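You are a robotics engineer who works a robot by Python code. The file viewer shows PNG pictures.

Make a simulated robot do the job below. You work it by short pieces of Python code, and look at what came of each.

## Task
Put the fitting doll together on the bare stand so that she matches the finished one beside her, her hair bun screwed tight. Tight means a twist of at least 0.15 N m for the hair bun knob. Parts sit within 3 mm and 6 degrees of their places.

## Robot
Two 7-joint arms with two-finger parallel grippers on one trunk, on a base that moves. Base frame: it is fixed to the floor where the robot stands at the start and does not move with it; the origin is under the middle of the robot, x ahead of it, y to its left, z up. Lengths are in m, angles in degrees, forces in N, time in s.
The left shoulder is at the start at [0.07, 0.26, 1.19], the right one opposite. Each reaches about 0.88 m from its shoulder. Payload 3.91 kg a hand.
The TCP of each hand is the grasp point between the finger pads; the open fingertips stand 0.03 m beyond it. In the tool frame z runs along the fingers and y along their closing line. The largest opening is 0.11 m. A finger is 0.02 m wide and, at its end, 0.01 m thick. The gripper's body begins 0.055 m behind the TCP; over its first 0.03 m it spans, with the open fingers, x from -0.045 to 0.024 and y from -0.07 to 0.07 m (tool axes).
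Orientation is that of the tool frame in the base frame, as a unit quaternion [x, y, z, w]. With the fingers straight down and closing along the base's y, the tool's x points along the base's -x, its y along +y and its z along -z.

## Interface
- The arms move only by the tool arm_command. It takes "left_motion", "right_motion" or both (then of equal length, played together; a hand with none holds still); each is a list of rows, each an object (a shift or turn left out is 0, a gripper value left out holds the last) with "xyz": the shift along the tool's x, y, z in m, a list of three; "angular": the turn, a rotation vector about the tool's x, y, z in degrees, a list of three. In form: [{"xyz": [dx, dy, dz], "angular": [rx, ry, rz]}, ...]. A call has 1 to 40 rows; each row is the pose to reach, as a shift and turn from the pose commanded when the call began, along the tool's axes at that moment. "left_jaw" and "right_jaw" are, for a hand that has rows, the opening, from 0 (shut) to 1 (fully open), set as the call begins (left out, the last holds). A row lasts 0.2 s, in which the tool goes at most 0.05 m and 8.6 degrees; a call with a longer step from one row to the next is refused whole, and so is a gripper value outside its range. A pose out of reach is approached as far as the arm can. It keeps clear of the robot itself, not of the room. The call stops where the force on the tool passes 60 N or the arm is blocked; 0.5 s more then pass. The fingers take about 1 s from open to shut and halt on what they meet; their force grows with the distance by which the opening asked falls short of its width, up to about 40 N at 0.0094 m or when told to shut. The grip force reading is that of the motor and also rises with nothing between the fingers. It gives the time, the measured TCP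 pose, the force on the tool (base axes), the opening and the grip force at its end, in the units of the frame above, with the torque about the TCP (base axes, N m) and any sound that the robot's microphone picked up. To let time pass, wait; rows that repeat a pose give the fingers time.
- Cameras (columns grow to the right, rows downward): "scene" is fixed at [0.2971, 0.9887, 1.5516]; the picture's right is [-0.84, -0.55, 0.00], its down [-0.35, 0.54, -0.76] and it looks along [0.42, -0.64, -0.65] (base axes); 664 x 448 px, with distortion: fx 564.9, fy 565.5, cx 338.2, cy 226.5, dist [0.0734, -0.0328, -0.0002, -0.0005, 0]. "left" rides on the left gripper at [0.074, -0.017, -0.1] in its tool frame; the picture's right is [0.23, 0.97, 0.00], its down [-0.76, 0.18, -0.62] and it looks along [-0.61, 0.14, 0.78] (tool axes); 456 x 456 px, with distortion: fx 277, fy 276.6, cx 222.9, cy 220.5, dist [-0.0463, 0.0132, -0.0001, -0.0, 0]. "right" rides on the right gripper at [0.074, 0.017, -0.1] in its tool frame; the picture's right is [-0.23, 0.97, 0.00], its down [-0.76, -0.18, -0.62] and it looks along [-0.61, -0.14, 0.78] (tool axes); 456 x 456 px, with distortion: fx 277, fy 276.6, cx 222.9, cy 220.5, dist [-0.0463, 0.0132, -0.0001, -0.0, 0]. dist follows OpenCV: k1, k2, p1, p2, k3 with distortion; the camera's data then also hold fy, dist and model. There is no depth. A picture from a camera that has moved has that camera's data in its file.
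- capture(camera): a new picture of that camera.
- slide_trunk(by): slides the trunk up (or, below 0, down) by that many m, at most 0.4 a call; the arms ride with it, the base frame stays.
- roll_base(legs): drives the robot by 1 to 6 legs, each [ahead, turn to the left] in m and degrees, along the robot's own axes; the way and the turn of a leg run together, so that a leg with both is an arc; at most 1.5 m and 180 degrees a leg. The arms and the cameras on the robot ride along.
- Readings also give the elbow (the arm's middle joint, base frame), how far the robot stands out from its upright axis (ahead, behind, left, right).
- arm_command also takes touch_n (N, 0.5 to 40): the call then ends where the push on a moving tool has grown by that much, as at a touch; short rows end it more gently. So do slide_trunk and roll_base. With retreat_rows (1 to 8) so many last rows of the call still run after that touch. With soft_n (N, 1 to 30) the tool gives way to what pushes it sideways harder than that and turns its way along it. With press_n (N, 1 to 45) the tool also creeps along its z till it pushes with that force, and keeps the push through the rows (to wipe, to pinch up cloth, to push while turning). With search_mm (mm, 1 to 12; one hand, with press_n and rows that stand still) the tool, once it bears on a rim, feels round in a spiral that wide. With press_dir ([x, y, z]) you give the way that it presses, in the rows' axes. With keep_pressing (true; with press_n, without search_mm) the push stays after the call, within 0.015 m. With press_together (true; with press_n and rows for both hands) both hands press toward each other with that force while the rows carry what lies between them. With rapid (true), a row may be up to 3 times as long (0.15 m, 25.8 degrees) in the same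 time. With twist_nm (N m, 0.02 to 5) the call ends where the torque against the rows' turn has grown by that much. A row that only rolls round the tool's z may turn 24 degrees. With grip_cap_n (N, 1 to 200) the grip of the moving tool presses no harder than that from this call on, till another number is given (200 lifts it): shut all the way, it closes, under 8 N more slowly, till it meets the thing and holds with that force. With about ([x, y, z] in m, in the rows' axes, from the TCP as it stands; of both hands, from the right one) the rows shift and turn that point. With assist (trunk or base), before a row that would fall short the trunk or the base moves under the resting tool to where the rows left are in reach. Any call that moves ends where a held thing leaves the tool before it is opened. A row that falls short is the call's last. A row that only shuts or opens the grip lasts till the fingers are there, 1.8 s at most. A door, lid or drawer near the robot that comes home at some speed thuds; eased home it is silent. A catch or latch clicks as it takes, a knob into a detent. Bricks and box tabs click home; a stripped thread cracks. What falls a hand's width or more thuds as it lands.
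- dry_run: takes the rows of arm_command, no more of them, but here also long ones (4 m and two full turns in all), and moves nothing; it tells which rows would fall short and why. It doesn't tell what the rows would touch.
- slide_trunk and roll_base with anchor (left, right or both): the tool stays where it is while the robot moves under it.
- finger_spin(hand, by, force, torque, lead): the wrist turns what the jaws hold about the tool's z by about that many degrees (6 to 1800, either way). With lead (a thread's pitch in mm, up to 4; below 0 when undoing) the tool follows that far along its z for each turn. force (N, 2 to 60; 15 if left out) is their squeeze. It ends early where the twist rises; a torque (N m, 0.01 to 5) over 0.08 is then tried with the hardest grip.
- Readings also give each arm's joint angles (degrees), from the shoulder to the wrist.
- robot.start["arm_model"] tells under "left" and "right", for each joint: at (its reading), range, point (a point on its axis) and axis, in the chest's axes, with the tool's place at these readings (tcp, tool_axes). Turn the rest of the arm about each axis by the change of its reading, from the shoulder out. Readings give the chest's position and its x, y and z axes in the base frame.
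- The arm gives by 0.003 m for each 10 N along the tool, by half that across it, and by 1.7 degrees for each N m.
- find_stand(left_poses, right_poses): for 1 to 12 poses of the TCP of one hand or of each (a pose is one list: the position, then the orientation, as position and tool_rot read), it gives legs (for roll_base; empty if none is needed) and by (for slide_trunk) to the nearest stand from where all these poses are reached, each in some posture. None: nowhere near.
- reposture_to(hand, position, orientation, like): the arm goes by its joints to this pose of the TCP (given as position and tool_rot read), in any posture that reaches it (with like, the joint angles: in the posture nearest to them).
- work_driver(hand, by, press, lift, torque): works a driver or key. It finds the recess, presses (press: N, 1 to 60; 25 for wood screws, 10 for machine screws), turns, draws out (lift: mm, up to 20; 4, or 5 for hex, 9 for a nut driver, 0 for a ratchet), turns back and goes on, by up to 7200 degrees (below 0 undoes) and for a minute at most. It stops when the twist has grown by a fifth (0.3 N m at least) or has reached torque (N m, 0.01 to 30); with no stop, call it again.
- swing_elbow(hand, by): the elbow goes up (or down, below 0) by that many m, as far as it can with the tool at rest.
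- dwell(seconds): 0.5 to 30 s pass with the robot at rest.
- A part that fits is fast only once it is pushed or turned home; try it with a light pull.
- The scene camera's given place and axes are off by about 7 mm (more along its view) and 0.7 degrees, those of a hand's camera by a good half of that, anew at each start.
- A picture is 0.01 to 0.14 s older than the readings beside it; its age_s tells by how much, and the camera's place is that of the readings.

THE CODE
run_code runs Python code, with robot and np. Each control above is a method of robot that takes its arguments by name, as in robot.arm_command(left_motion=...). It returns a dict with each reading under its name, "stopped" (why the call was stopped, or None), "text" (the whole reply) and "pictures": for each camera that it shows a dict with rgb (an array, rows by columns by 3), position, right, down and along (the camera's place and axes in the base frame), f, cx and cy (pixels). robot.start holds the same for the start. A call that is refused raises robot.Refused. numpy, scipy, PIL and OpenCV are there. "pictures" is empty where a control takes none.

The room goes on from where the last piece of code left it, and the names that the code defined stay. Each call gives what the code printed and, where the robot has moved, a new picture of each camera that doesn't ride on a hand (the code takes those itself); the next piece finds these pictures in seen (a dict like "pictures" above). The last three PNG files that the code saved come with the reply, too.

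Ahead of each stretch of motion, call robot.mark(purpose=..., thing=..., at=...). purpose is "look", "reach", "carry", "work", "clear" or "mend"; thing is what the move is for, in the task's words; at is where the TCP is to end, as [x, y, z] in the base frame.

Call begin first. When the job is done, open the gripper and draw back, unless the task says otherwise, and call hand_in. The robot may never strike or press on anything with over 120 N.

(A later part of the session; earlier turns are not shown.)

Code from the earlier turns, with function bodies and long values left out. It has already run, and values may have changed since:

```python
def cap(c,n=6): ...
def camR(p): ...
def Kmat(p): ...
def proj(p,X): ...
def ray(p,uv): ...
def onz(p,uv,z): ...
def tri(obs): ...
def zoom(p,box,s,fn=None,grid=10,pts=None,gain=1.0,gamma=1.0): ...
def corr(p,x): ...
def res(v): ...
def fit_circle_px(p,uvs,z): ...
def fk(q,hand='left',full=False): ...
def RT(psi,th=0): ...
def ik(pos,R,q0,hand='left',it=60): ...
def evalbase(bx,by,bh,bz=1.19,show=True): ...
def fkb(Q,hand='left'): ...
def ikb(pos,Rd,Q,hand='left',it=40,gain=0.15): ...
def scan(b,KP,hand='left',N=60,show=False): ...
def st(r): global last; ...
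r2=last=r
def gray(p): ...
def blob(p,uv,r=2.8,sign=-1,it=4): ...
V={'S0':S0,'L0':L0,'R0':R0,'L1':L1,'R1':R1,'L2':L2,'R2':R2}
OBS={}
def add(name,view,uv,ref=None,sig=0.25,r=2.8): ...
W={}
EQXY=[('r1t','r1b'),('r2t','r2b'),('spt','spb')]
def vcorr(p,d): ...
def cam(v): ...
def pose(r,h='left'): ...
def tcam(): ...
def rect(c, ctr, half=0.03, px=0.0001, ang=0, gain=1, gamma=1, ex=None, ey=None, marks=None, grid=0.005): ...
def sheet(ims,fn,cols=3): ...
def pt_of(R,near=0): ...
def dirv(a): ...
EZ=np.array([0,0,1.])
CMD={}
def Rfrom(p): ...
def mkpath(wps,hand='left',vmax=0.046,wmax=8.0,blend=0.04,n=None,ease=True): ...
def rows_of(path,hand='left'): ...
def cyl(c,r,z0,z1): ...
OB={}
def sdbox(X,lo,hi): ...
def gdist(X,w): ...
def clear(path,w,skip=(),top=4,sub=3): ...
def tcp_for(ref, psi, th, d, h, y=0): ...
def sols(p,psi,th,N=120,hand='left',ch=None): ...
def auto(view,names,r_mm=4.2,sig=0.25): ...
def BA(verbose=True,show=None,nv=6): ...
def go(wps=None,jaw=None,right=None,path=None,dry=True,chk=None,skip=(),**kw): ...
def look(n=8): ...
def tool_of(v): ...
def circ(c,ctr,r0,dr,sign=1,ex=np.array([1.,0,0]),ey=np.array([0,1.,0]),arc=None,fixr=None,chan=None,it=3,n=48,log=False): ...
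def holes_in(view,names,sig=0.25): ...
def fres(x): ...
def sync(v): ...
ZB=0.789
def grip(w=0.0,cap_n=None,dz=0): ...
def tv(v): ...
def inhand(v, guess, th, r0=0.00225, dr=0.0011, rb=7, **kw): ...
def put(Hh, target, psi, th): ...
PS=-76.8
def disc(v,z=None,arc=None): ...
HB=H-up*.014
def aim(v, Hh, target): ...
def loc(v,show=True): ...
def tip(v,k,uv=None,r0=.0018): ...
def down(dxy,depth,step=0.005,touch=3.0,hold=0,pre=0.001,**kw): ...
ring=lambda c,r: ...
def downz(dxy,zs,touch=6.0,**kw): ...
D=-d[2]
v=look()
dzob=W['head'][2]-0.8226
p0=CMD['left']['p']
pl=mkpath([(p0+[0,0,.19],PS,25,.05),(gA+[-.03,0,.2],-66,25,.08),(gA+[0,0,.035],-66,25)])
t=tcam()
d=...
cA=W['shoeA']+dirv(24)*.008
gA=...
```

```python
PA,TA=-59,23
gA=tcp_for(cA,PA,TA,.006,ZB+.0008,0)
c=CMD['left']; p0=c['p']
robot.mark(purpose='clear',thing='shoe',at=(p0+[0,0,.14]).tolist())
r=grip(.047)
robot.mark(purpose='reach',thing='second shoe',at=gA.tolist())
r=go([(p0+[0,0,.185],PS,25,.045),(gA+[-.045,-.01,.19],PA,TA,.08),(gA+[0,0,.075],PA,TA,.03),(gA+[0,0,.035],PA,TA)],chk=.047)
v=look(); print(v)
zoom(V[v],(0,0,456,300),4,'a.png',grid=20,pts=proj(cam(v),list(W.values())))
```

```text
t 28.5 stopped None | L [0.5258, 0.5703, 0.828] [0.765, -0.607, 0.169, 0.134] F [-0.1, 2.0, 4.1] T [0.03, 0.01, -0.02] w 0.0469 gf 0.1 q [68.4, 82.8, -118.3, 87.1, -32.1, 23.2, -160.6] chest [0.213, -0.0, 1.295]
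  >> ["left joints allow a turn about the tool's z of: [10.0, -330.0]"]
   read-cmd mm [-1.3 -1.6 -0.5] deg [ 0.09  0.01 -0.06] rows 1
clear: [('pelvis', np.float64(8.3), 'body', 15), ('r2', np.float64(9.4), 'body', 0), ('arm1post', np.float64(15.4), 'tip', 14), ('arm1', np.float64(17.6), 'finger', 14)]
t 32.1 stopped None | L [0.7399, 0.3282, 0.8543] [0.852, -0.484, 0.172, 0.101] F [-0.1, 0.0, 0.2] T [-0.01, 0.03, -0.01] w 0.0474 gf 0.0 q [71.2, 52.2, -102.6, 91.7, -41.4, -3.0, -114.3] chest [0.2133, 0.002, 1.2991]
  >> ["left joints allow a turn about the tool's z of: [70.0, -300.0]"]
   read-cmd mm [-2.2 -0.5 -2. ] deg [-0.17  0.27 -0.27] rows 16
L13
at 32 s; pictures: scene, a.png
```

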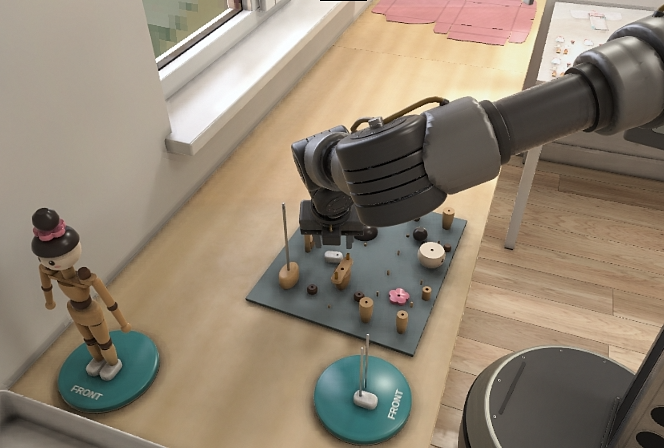

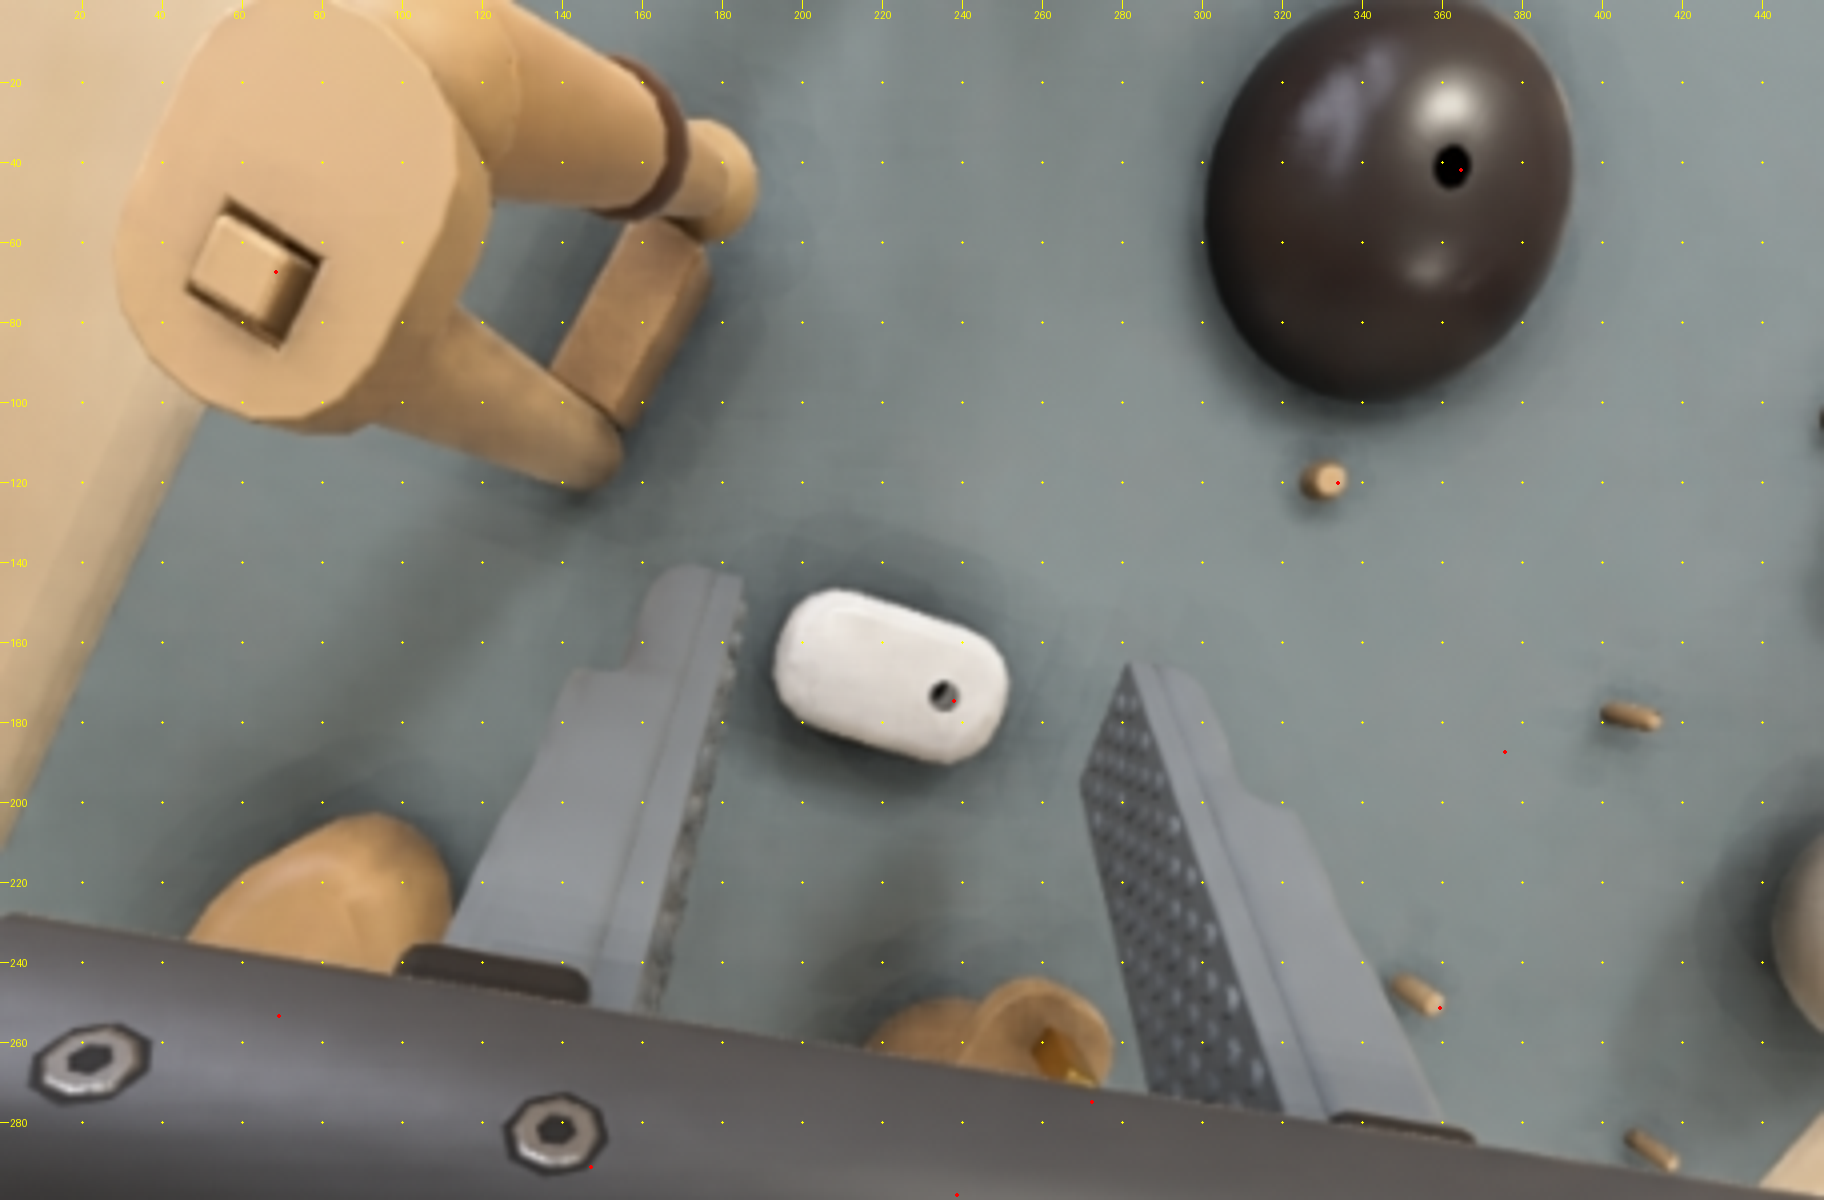

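```python
holes_in('L13',['shoeA','hair']); add('p3','L13',(332,119.4),sig=.4); add('p1','L13',(357.5,250.3),sig=.5); add('arm1','L13',(62.4,67.8),sig=.6)
BA(show=['shoeA','arm1','hair','r1t','r2t'],nv=2); sync('L13')
ZB=W['shoeA'][2]-.0145; print(ZB)
cA=W['shoeA']+dirv(24)*.008; gA=tcp_for(cA,PA,TA,.006,ZB+.0008,0)
r=go([(gA+[0,0,.015],PA,TA),(gA,PA,TA)],vmax=.02,blend=.01)
v=look(); holes_in(v,['shoeA','hair']); loc(v); sync(v); p,R=tool_of(v); G=R.T@(W['shoeA']-p); print(G)
r=grip(0)
v=look(); H,ex,ey,up=inhand(v,G,TA)
sheet([rect(tv(v),H,ex=-ey,ey=ex),zoom(V[v],(150,100,310,260),4,grid=20)],'a.png')
```

```text
shoeA [1.5 0.5] r2.21 e0.03; hair [1.2 0.6] r2.65 e0.03; 
cost 39.2 n 253
scene [-1.13  0.86 -1.09 -0.09  0.08 -0.1 ] +- [1.7  1.94 1.86 0.1  0.09 0.11]
left [-3.65  2.    6.83  0.32  0.19 -0.23] +- [0.19 0.53 0.98 0.06 0.06 0.07]
L12 [ 0.09  0.42  0.16  0.01 -0.   -0.  ]
L13 [-0.89 -0.21  0.14 -0.    0.02 -0.  ]
shoeA [0.7396 0.3183 0.802 ] [0.4 0.3 1.1] {}
arm1 [0.8039 0.3279 0.8963] [0.6 0.4 1.4] {}
hair [0.7385 0.2185 0.8079] [0.4 0.4 1.1] {}
r1t [0.5434 0.5398 0.9213] [0.3 0.3 1.1] {}
r2t [0.5378 0.5642 0.9213] [0.3 0.4 1.1] {}
sync [-1.27  1.44 -1.39] [-59.3   23.16]
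0.7874580378320737
t 33.3 stopped None | L [0.7441, 0.3256, 0.8194] [0.852, -0.485, 0.172, 0.1] F [-0.8, 0.3, 2.3] T [0.05, -0.02, 0.01] w 0.0474 gf 0.1 q [67.4, 49.5, -103.1, 86.5, -37.7, -2.5, -117.0] chest [0.213, 0.0016, 1.2991]
  >> ["left joints allow a turn about the tool's z of: [60.0, -310.0]"]
   read-cmd mm [ 1.5 -3.2 -0.4] deg [-0.06  0.2  -0.34] rows 4
shoeA [ 0.2 -0.9] r2.26 e0.01; hair [ 0.2 -0.1] r2.69 e0.04; 
loc L14 [0.03 0.85 0.91 0.   0.   0.01] {'shoeA': [-0.0, 0.1], 'hair': [-0.0, -0.1]}
sync [ 0.86 -0.98  0.38] [-59.35  22.99]
[-0.0013  0.0081  0.0192]
t 34.5 stopped None | L [0.7439, 0.3255, 0.8194] [0.853, -0.481, 0.175, 0.098] F [-1.4, -0.1, 3.4] T [-0.01, 0.05, -0.03] w 0.0354 gf 19.4 q [67.3, 49.6, -103.0, 86.7, -37.6, -2.8, -116.7] chest [0.2129, 0.0015, 1.299]
  >> ["left joints allow a turn about the tool's z of: [60.0, -310.0]"]
   read-cmd mm [ 0.5 -2.3 -0.8] deg [-0.09 -0.13  0.18] rows 1
in hand [-1.31  7.94 19.22] r 2.30 e 0.03 px [245.6503 189.0049]
at 35 s; pictures: scene, a.png
```

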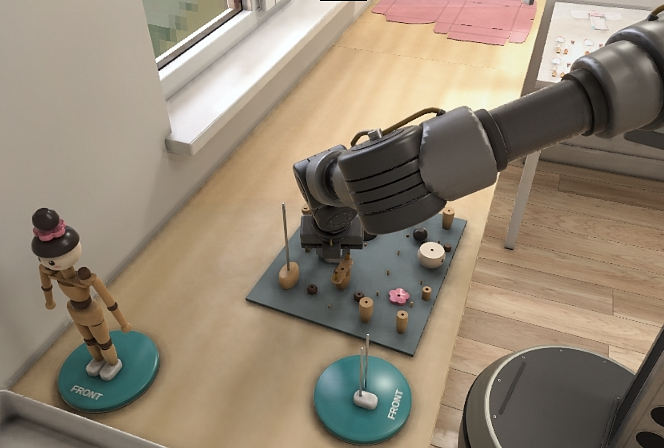

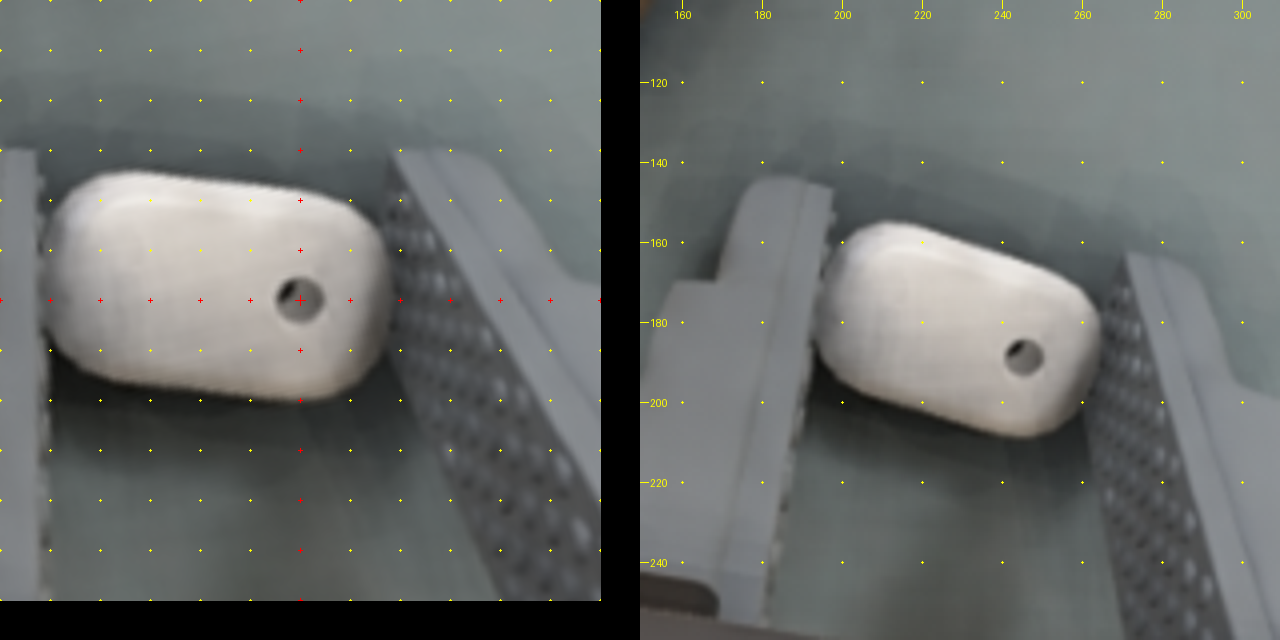

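```python
ZB=W['shoeA'][2]-.0135
del OB['shoeA']; OB['shoeB']=np.vstack([cyl(W['r2b']+dirv(193)*s,.0105,.797,.811) for s in(0,.008,.016)])
HB=H-up*.014; PS=109.2
hov=put(HB,W['r1t']+[0,0,.007],PS,TA); p0=CMD['left']['p']
clear([(put(HB,W['r1b'],PS,TA),RT(PS,TA),0)],.046)
robot.mark(purpose='carry',thing='second shoe',at=put(HB,W['r1b'],PS,TA).tolist())
pl=mkpath([(p0+[0,0,.1],PA,TA,.04),([.67,.37,1.01],-25,TA,.08),(hov+[0,0,.035],PS,TA,.025),(hov,PS,TA)])
full=pl+[(hov-[0,0,z],RT(PS,TA),PS) for z in(.04,.08,.135)]
print(len(pl),robot.dry_run(left_motion=rows_of(full))['text']); clear(pl,.036)
```

```text
clear: [('r1', np.float64(4.1), 'body', 0), ('shoeB', np.float64(5.9), 'tip', 0), ('r2', np.float64(14.6), 'tip', 0), ('shinA', np.float64(59.0), 'body', 0)]
26 every row is in reach
clear: [('pelvis', np.float64(7.6), 'body', 0), ('r1', np.float64(10.7), 'tip', 25), ('chest', np.float64(14.5), 'finger', 0), ('r2', np.float64(17.4), 'tip', 25)]
at 35 s; pictures: scene
```

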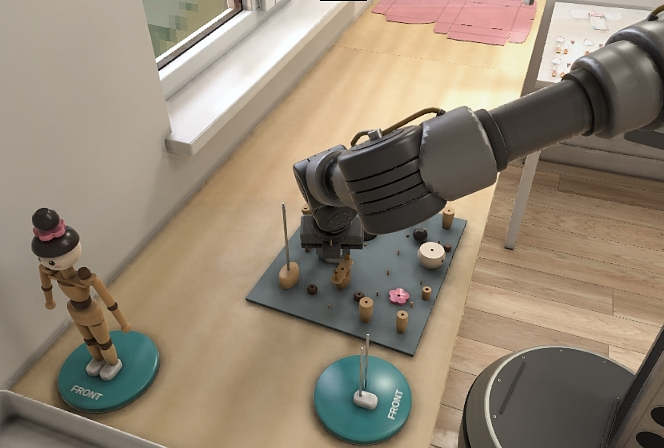

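```python
r=go(path=pl)
v=look(); print(v); H,_,_,_=inhand(v,H,TA); HB=H-up*.014
zoom(V[v],(130,40,330,250),7,'a.png',grid=10,pts=proj(cam(v),list(W.values())))
```

```text
t 40.1 stopped None | L [0.539, 0.5295, 0.9583] [0.567, 0.799, 0.115, -0.163] F [-0.6, -0.5, 0.7] T [0.01, 0.01, -0.02] w 0.0354 gf 19.5 q [107.1, 64.2, -138.5, 122.3, -80.6, -17.0, 76.6] chest [0.2137, 0.0019, 1.2993]
  >> ["left joints allow a turn about the tool's z of: [250.0, -90.0]"]
   read-cmd mm [ 1.  -1.8 -2.2] deg [-0.    0.06  0.09] rows 26
L16
in hand [-1.46  7.92 19.16] r 2.28 e 0.02 px [245.5422 189.3217]
at 40 s; pictures: scene, a.png
```

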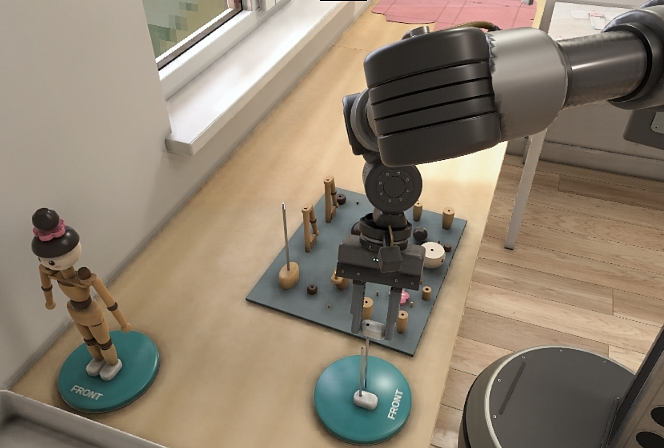

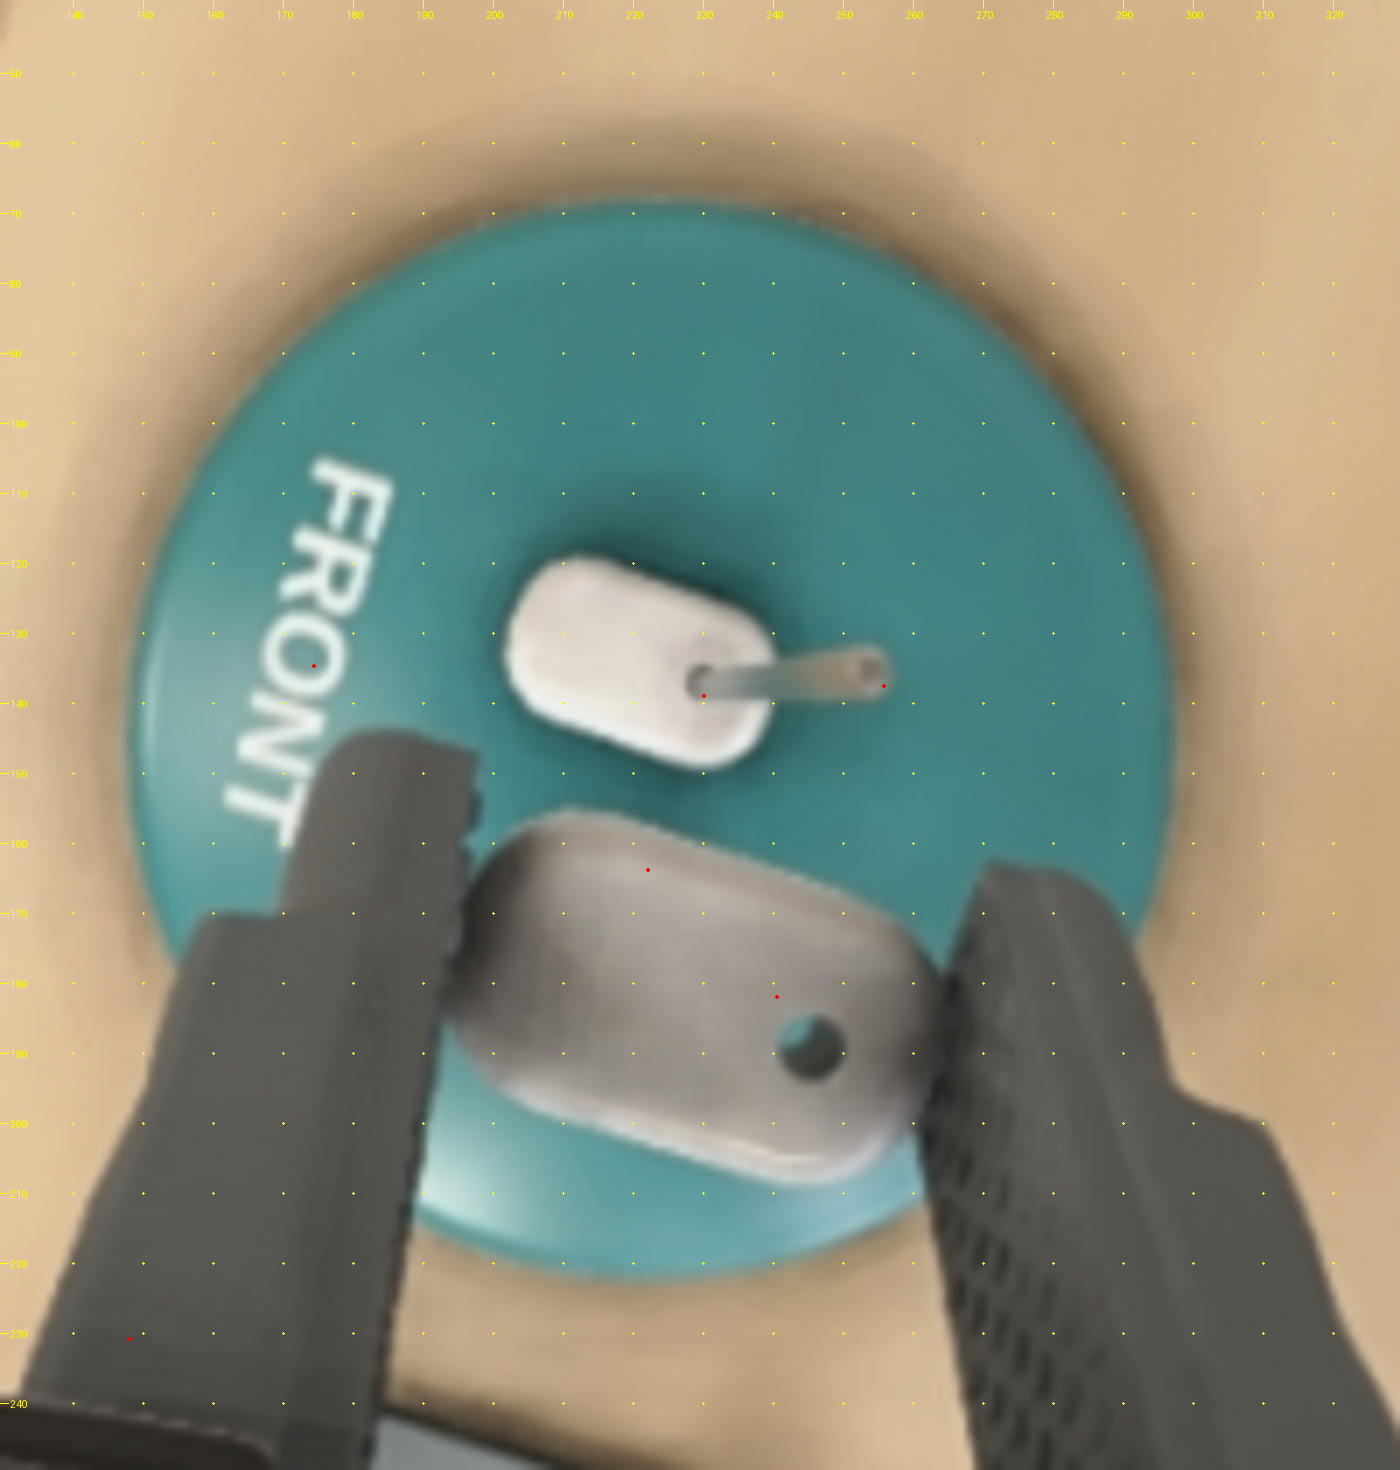

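```python
tip('L16','r2t',(253.3,135.7)); add('O','L16',(172.8,133.8),sig=.25); add('s2','L16',(229.7,137),sig=.4); add('s2','L12',(214.8,176.5),sig=.8); EQXY.append(('s2','r2b'))
W['s2']=W['r2b']+[0,0,.014]
BA(show=['r1t','r2t','O','s2','r2b'],nv=2); sync('L16'); H,_,_,_=inhand('L16',H,TA); HB=H-up*.014; d=aim('L16',HB,W['r1t']); print(d)
print(disc('L16',arc=[(0,215)]),(W['r1b']+W['r2b'])/2, np.degrees(np.arctan2(*(W['r2t']-W['r1t'])[1::-1])))
p,R=tool_of('L16')
sheet([rect(cam('L16'),W['s2'],ang=193),rect(cam('L16'),p+R@H,ang=193),rect(cam('L16'),W['O'],ang=103)],'a.png')
```

```text
r2t r 1.98 e 0.04 [253.3891 135.5898]
cost 44.3 n 264
scene [-1.06  0.83 -1.82 -0.09  0.08 -0.09] +- [1.68 1.93 1.76 0.1  0.09 0.1 ]
left [-3.66  2.31  6.51  0.3   0.17 -0.23] +- [0.17 0.42 0.87 0.05 0.05 0.06]
L14 [0.06 0.59 0.62 0.   0.   0.  ]
L16 [ 1.19  0.1   0.01  0.   -0.03 -0.  ]
r1t [0.5432 0.5399 0.9215] [0.3 0.3 1. ] {}
r2t [0.5375 0.5644 0.9214] [0.3 0.3 1. ] {}
O [0.4899 0.5401 0.7961] [0.4 0.3 1.1] {}
s2 [0.5372 0.5645 0.8089] [0.4 0.4 3.2] {}
r2b [0.5374 0.5644 0.7961] [0.3 0.3 1.1] {}
sync [ 1.5  -0.77 -2.06] [109.33  23.28]
in hand [-1.66  8.02 19.07] r 2.29 e 0.03 px [245.5466 189.3186]
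[-0.0018  0.001  -0.0048]
(array([0.5401, 0.5522, 0.7941]), np.float64(0.07411298016466238), np.float64(0.04999477385605109)) [0.5403 0.5522 0.7961] 103.07255949777678
at 40 s; pictures: a.png
```

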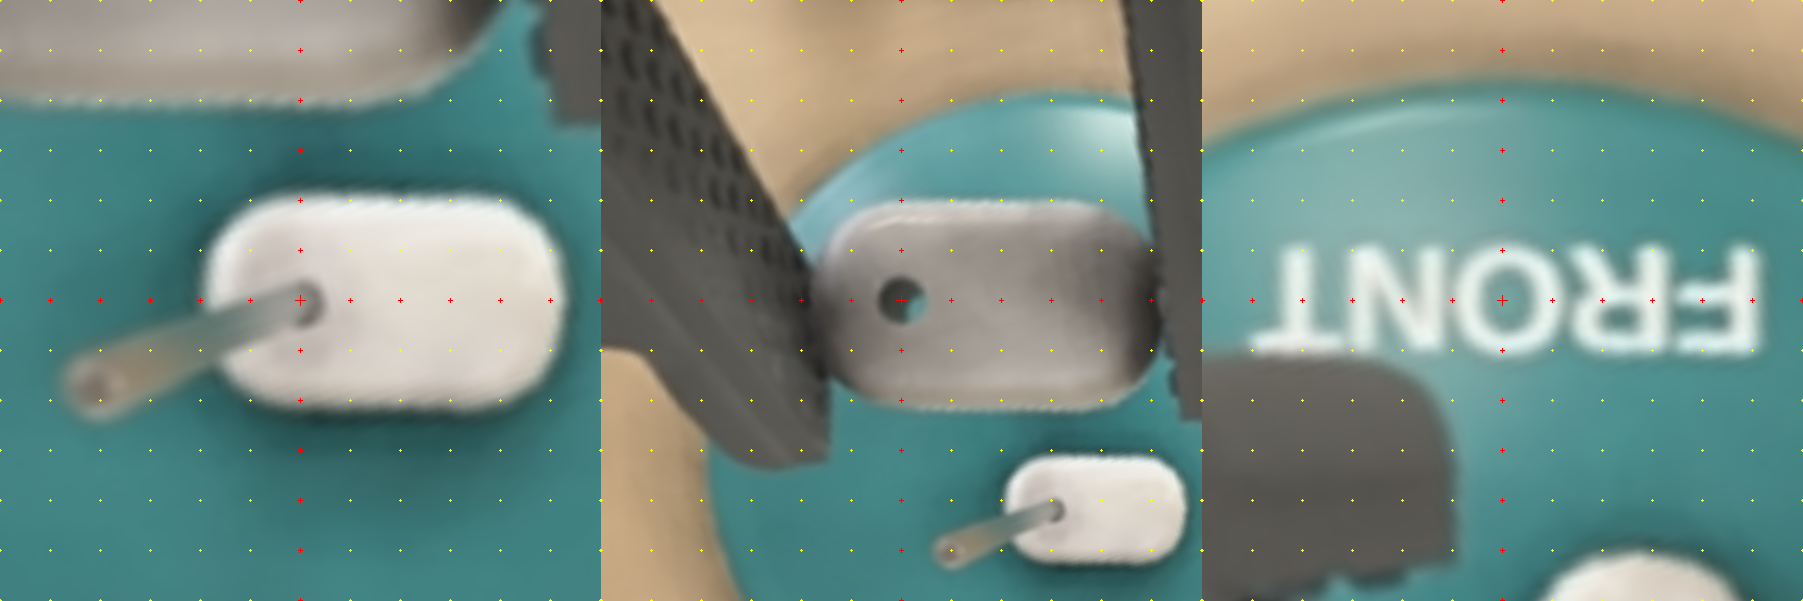

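```python
def ease_xy(r):
    F=np.array(r['left_wrist_force'][:2]); n=np.linalg.norm(F)
    return F/n*(n*0.00015+0.00012) if n>1.2 else np.zeros(2)
def thread(d,first=0.016,touch=6.0):
    g=-d[2]; zs=[min(.001,g/3),max(g-.002,g/2),g,g+.002,g+.004]+list(np.arange(g+.008,g+first+1e-6,.004))
    return downz(d,zs,touch),zs[-1]
def slide(D,over=.0015,touch=6.0):
    zs=list(np.linspace(0,D-.003,max(1,int(np.ceil((D-.003)/.005)))+1)[1:])+[D-.001,D+over/3,D+over]
    return downz(ease_xy(last),zs,touch)
r,dz=thread(d)
if r['stopped'] is None:
    r=slide(W['r1t'][2]-W['r1b'][2]-d[2]-dz,over=.001)
v=look(); print(v)
zoom(V[v],(100,0,360,260),6,'a.png',grid=10,pts=proj(cam(v),list(W.values())))
```

```text
t 42.4 stopped None | L [0.5371, 0.5311, 0.9382] [0.567, 0.799, 0.115, -0.163] F [-0.6, 1.5, 0.3] T [0.02, -0.02, -0.01] w 0.0354 gf 19.4 q [103.7, 63.2, -139.5, 120.4, -77.1, -19.2, 76.0] chest [0.2139, 0.0006, 1.3005]
  >> ["left joints allow a turn about the tool's z of: [240.0, -90.0]"]
   read-cmd mm [-0.6 -0.4  0.5] deg [-0.    0.06  0.09] rows 8
t 47.5 stopped None | L [0.5363, 0.5302, 0.8283] [0.567, 0.799, 0.116, -0.163] F [1.7, 1.4, 2.1] T [0.01, -0.01, -0.02] w 0.0354 gf 19.3 q [76.7, 60.4, -125.1, 105.2, -67.8, -28.1, 67.7] chest [0.2143, 0.0003, 1.3004]
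  >> ["left joints allow a turn about the tool's z of: [240.0, -100.0]"]
   read-cmd mm [-1.3 -1.7  1. ] deg [ 0.09 -0.    0.07] rows 25
L17
at 48 s; pictures: scene, a.png
```

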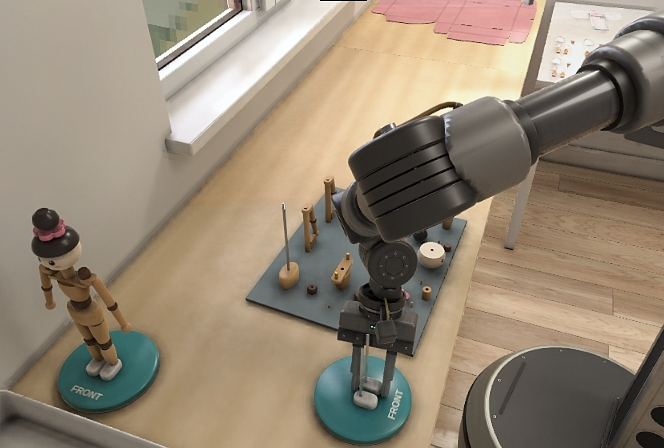

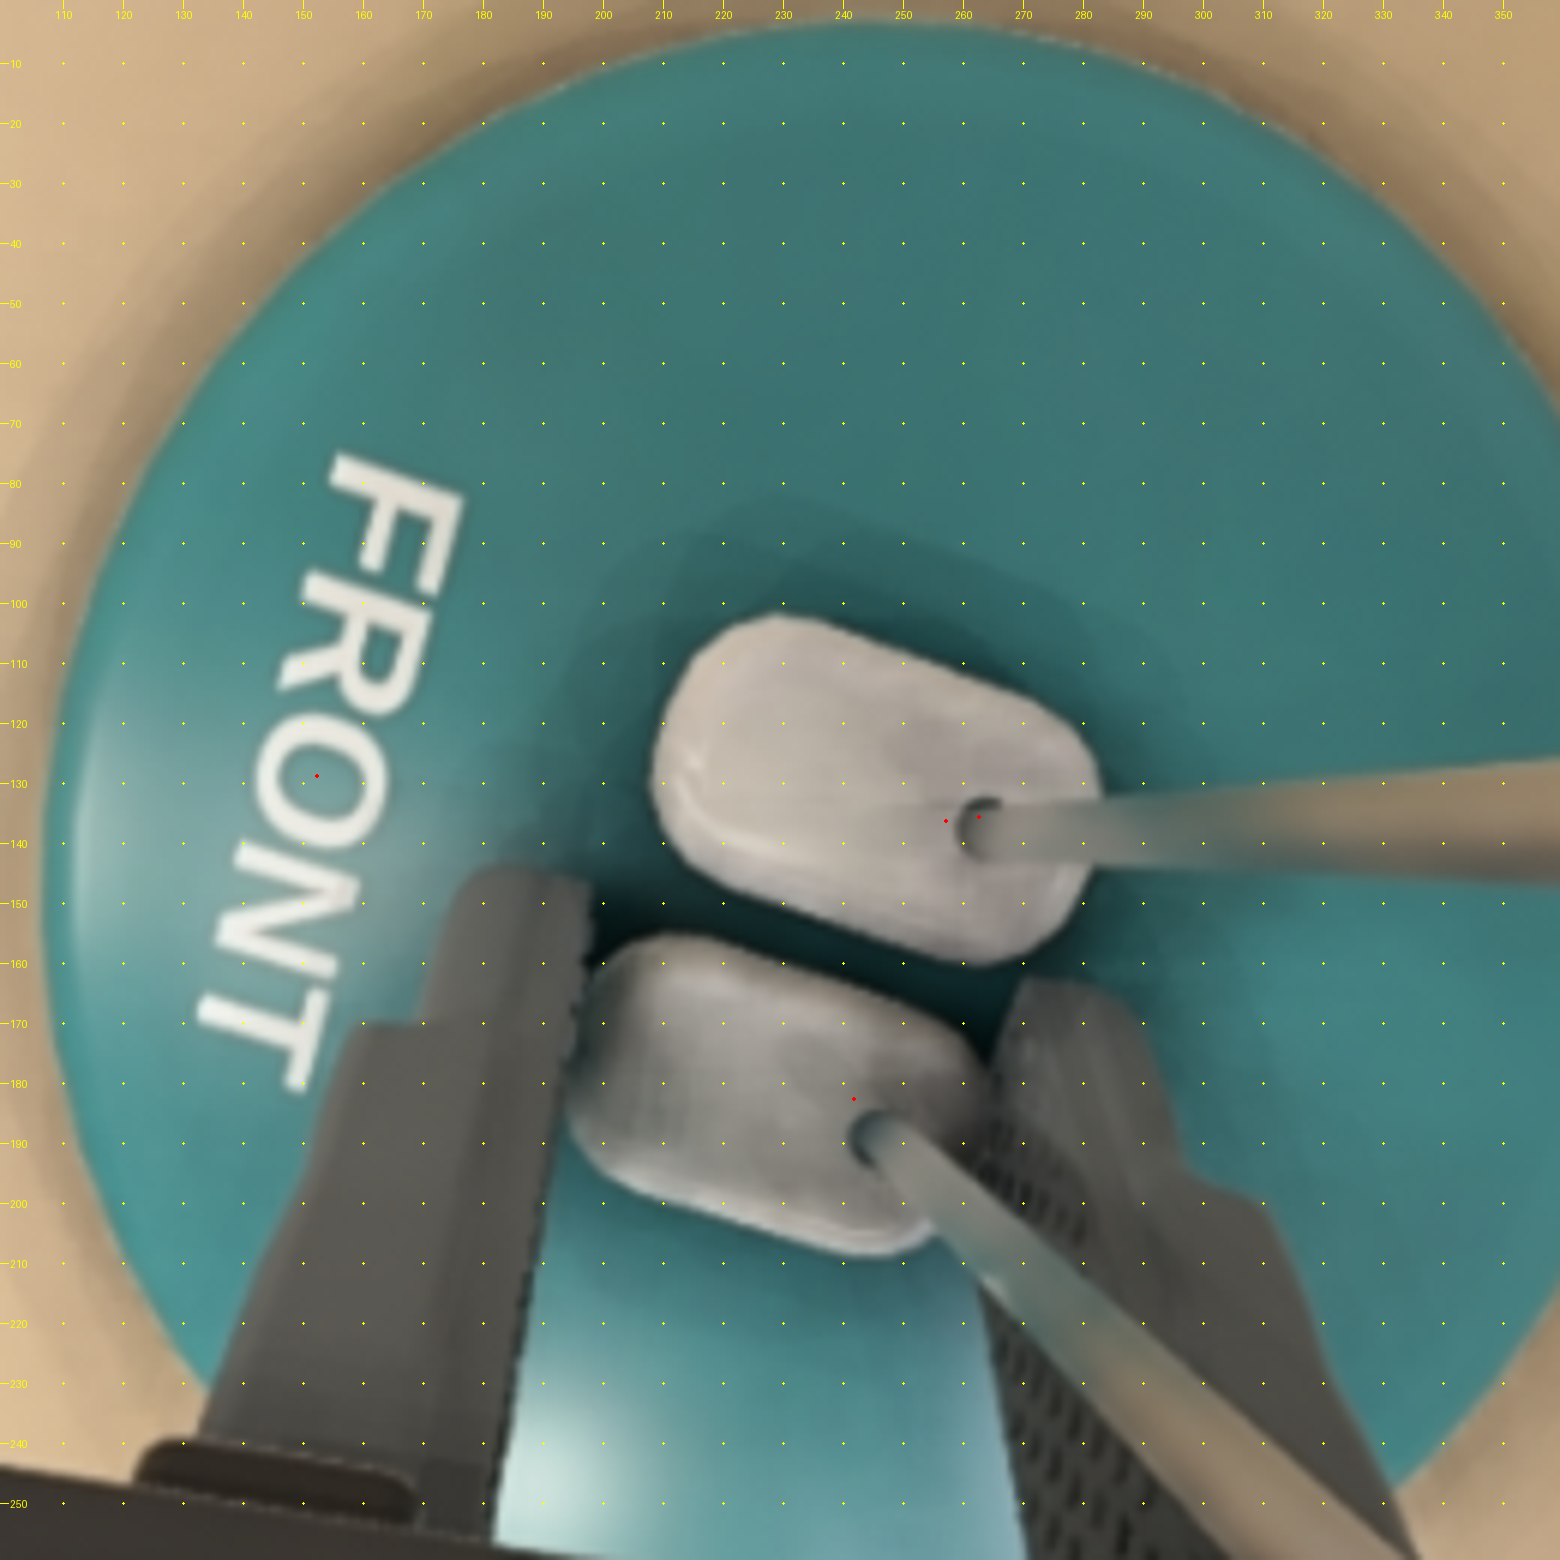

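```python
add('O','L17',(153,129.6),sig=.25); add('s2','L17',(263.8,137.3),sig=.4); loc('L17'); sync('L17'); print(aim('L17',HB,W['r1b']))
OB['shoeA']=np.vstack([cyl(W['r1b']+dirv(193)*s,.0105,.797,.811) for s in(0,.008,.016)])
HOLE=dict(shinA=.00225,shinB=.00225,thighA=.00225,thighB=.00225,kneeA=.00225,kneeB=.00225,neck=.0027,flower=.0027,head=.0027,hair=.0027,waist=.0027,chest=.003)
def visible(v,X,w,m=.004):
    p,R=tool_of(v); x=R.T@(X-p); c=tcam()['position']; S=c+np.linspace(.02,1,150)[:,None]*(x-c)
    g=gdist(S,w); uv=proj(cam(v),X)
    return min(g[k].min() for k in('tip','finger'))>m*.5 and sdbox(S,[-.045,-.058,-.09],[.0235,.058,-.055]).min()>.001 and 8<uv[0]<447 and 8<uv[1]<300 and (camR(cam(v))@(X-cam(v)['position']))[2]>.05 and np.linalg.norm(X-cam(v)['position'])<.36
def autoloc(v,extra=(),skip=()):
    c=cam(v); w=V[v]['last']['left_grip_width']; out=[]
    for k,r0 in HOLE.items():
        if k in skip or not visible(v,W[k],w): continue
        d=np.linalg.norm(W[k]-c['position']); X=onz(c,blob(V[v],proj(c,W[k]),max(3,4.7e-3*277/d),-1,it=10),W[k][2]); X,r_,e=circ(c,X,r0,.0012)
        if abs(r_-r0)<.0006 and e<.1 and np.linalg.norm(X-W[k])<.004: OBS[k][v]=(proj(c,X),max(.25,0.12e-3*277/d)); out.append(k)
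        else: print('rej',k,round(r_*1e3,2),round(e,2),np.round((X-W[k])*1e3,1))
    loc(v); sync(v)
def release(thing,w,to):
    robot.mark(purpose='clear',thing=thing,at=list(map(float,to))); return grip(w)
def vgrasp(k,depth): return W[k]+[0,0,.03-depth]
def show(v,fn='a.png',box=(0,0,456,300),s=3): zoom(V[v],box,s,fn,grid=20,pts=proj(cam(v),[W[k] for k in W if k in HOLE or k in('r1t','r2t','O')]))
p0=CMD['left']['p']; g=vgrasp('shinA',.0135)
release('second shoe',.045,p0+[0,0,.14])
robot.mark(purpose='reach',thing='shin',at=g.tolist())
r=go([(p0+[0,0,.175],PS,TA,.045),(g+[0,.02,.13],103,3,.07),(g+[0,0,.03],103,0)],chk=.045)
v=look(); autoloc(v); show(v)
```

```text
loc L17 [-0.59  0.21 -0.39  0.    0.    0.01] {'O': [0.0, 0.2], 's2': [-0.1, -0.6]}
sync [-0.2  -1.31  0.45] [109.15  23.26]
[0.0002 0.001  0.0005]
t 48.1 stopped None | L [0.5351, 0.5293, 0.8269] [0.567, 0.799, 0.117, -0.163] F [0.6, 0.3, 1.4] T [-0.03, 0.02, 0.01] w 0.0455 gf 0.1 q [76.7, 60.3, -125.2, 105.3, -67.9, -28.1, 67.8] chest [0.2139, 0.0002, 1.3003]
  >> ["left joints allow a turn about the tool's z of: [240.0, -100.0]"]
   read-cmd mm [-2.3 -1.2 -0.9] deg [ 0.18 -0.07  0.05] rows 1
clear: [('r1', np.float64(4.6), 'body', 0), ('shoeA', np.float64(5.1), 'tip', 0), ('shoeB', np.float64(11.9), 'tip', 0), ('r2', np.float64(13.9), 'tip', 0)]
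t 50.6 stopped None | L [0.5536, 0.4059, 0.8764] [0.623, 0.782, 0.002, -0.002] F [-0.4, 0.5, 0.8] T [-0.01, -0.02, -0.01] w 0.0456 gf 0.1 q [85.3, 63.6, -123.9, 122.8, -57.7, -21.5, 66.5] chest [0.2135, 0.0005, 1.2985]
  >> ["left joints allow a turn about the tool's z of: [240.0, -100.0]"]
   read-cmd mm [ 1.5 -0.1  0.1] deg [ 0.32  0.04 -0.09] rows 10
rej kneeB 2.05 0.12 [-0.1 -1.2  0. ]
loc L18 [-0.22  0.71  0.4   0.01  0.    0.03] {'flower': [0.1, -0.0], 'shinA': [-0.3, 0.0], 'thighA': [0.1, 0.1], 'chest': [0.1, -0.2]}
sync [0.89 0.05 0.74] [102.81   0.15]
at 51 s; pictures: scene, a.png
```

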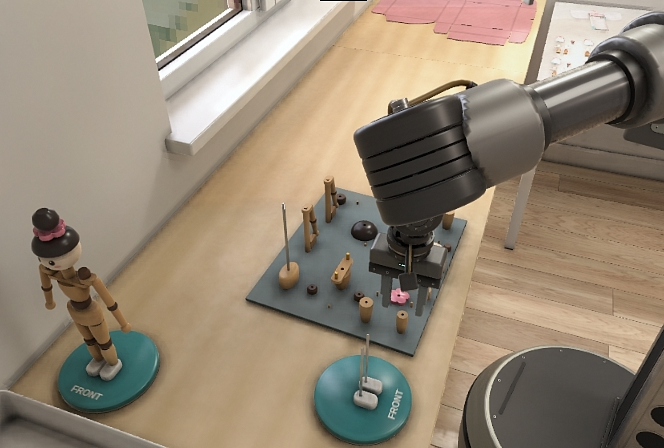

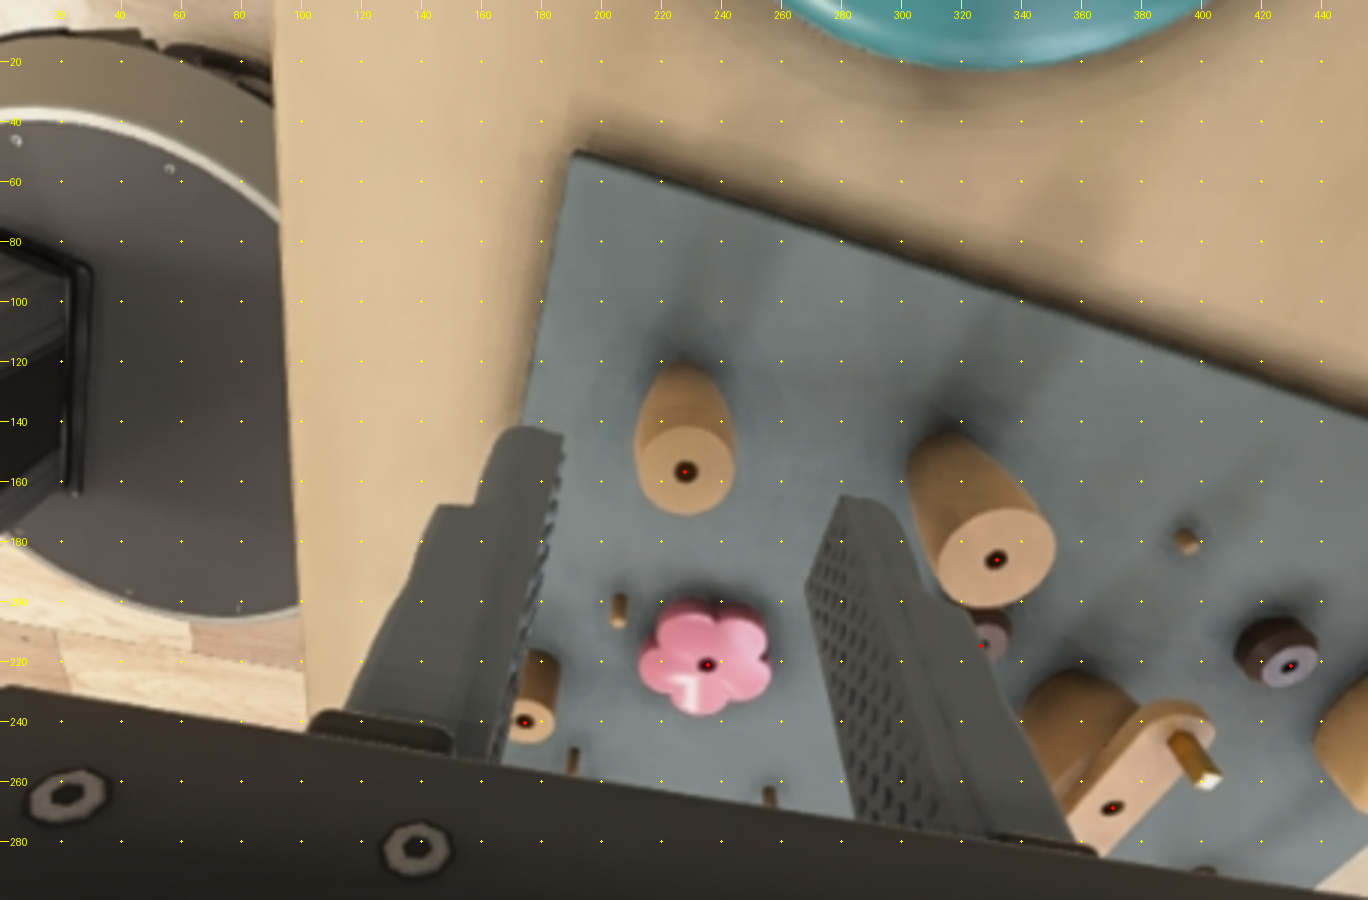

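```python
def side(c,ctr,**kw):
    d=np.array(ctr)-c['position']; d[2]=0; d/=np.linalg.norm(d); return rect(c,ctr,ex=np.cross(d,EZ),ey=EZ,**kw)
sheet([side(cam('L18'),W['shinA']-[0,0,.02]),side(cam('L18'),W['thighA']-[0,0,.02]),side(cam('S0'),W['shinA']-[0,0,.02]),side(cam('L18'),W['chest']-[0,0,.015],half=.04,px=.04/300),side(cam('L4'),W['kneeA']-[0,0,.01],gamma=.6),side(cam('S0'),W['spb']-[0,0,.015])],'a.png')
```

```text
at 51 s; pictures: a.png
```

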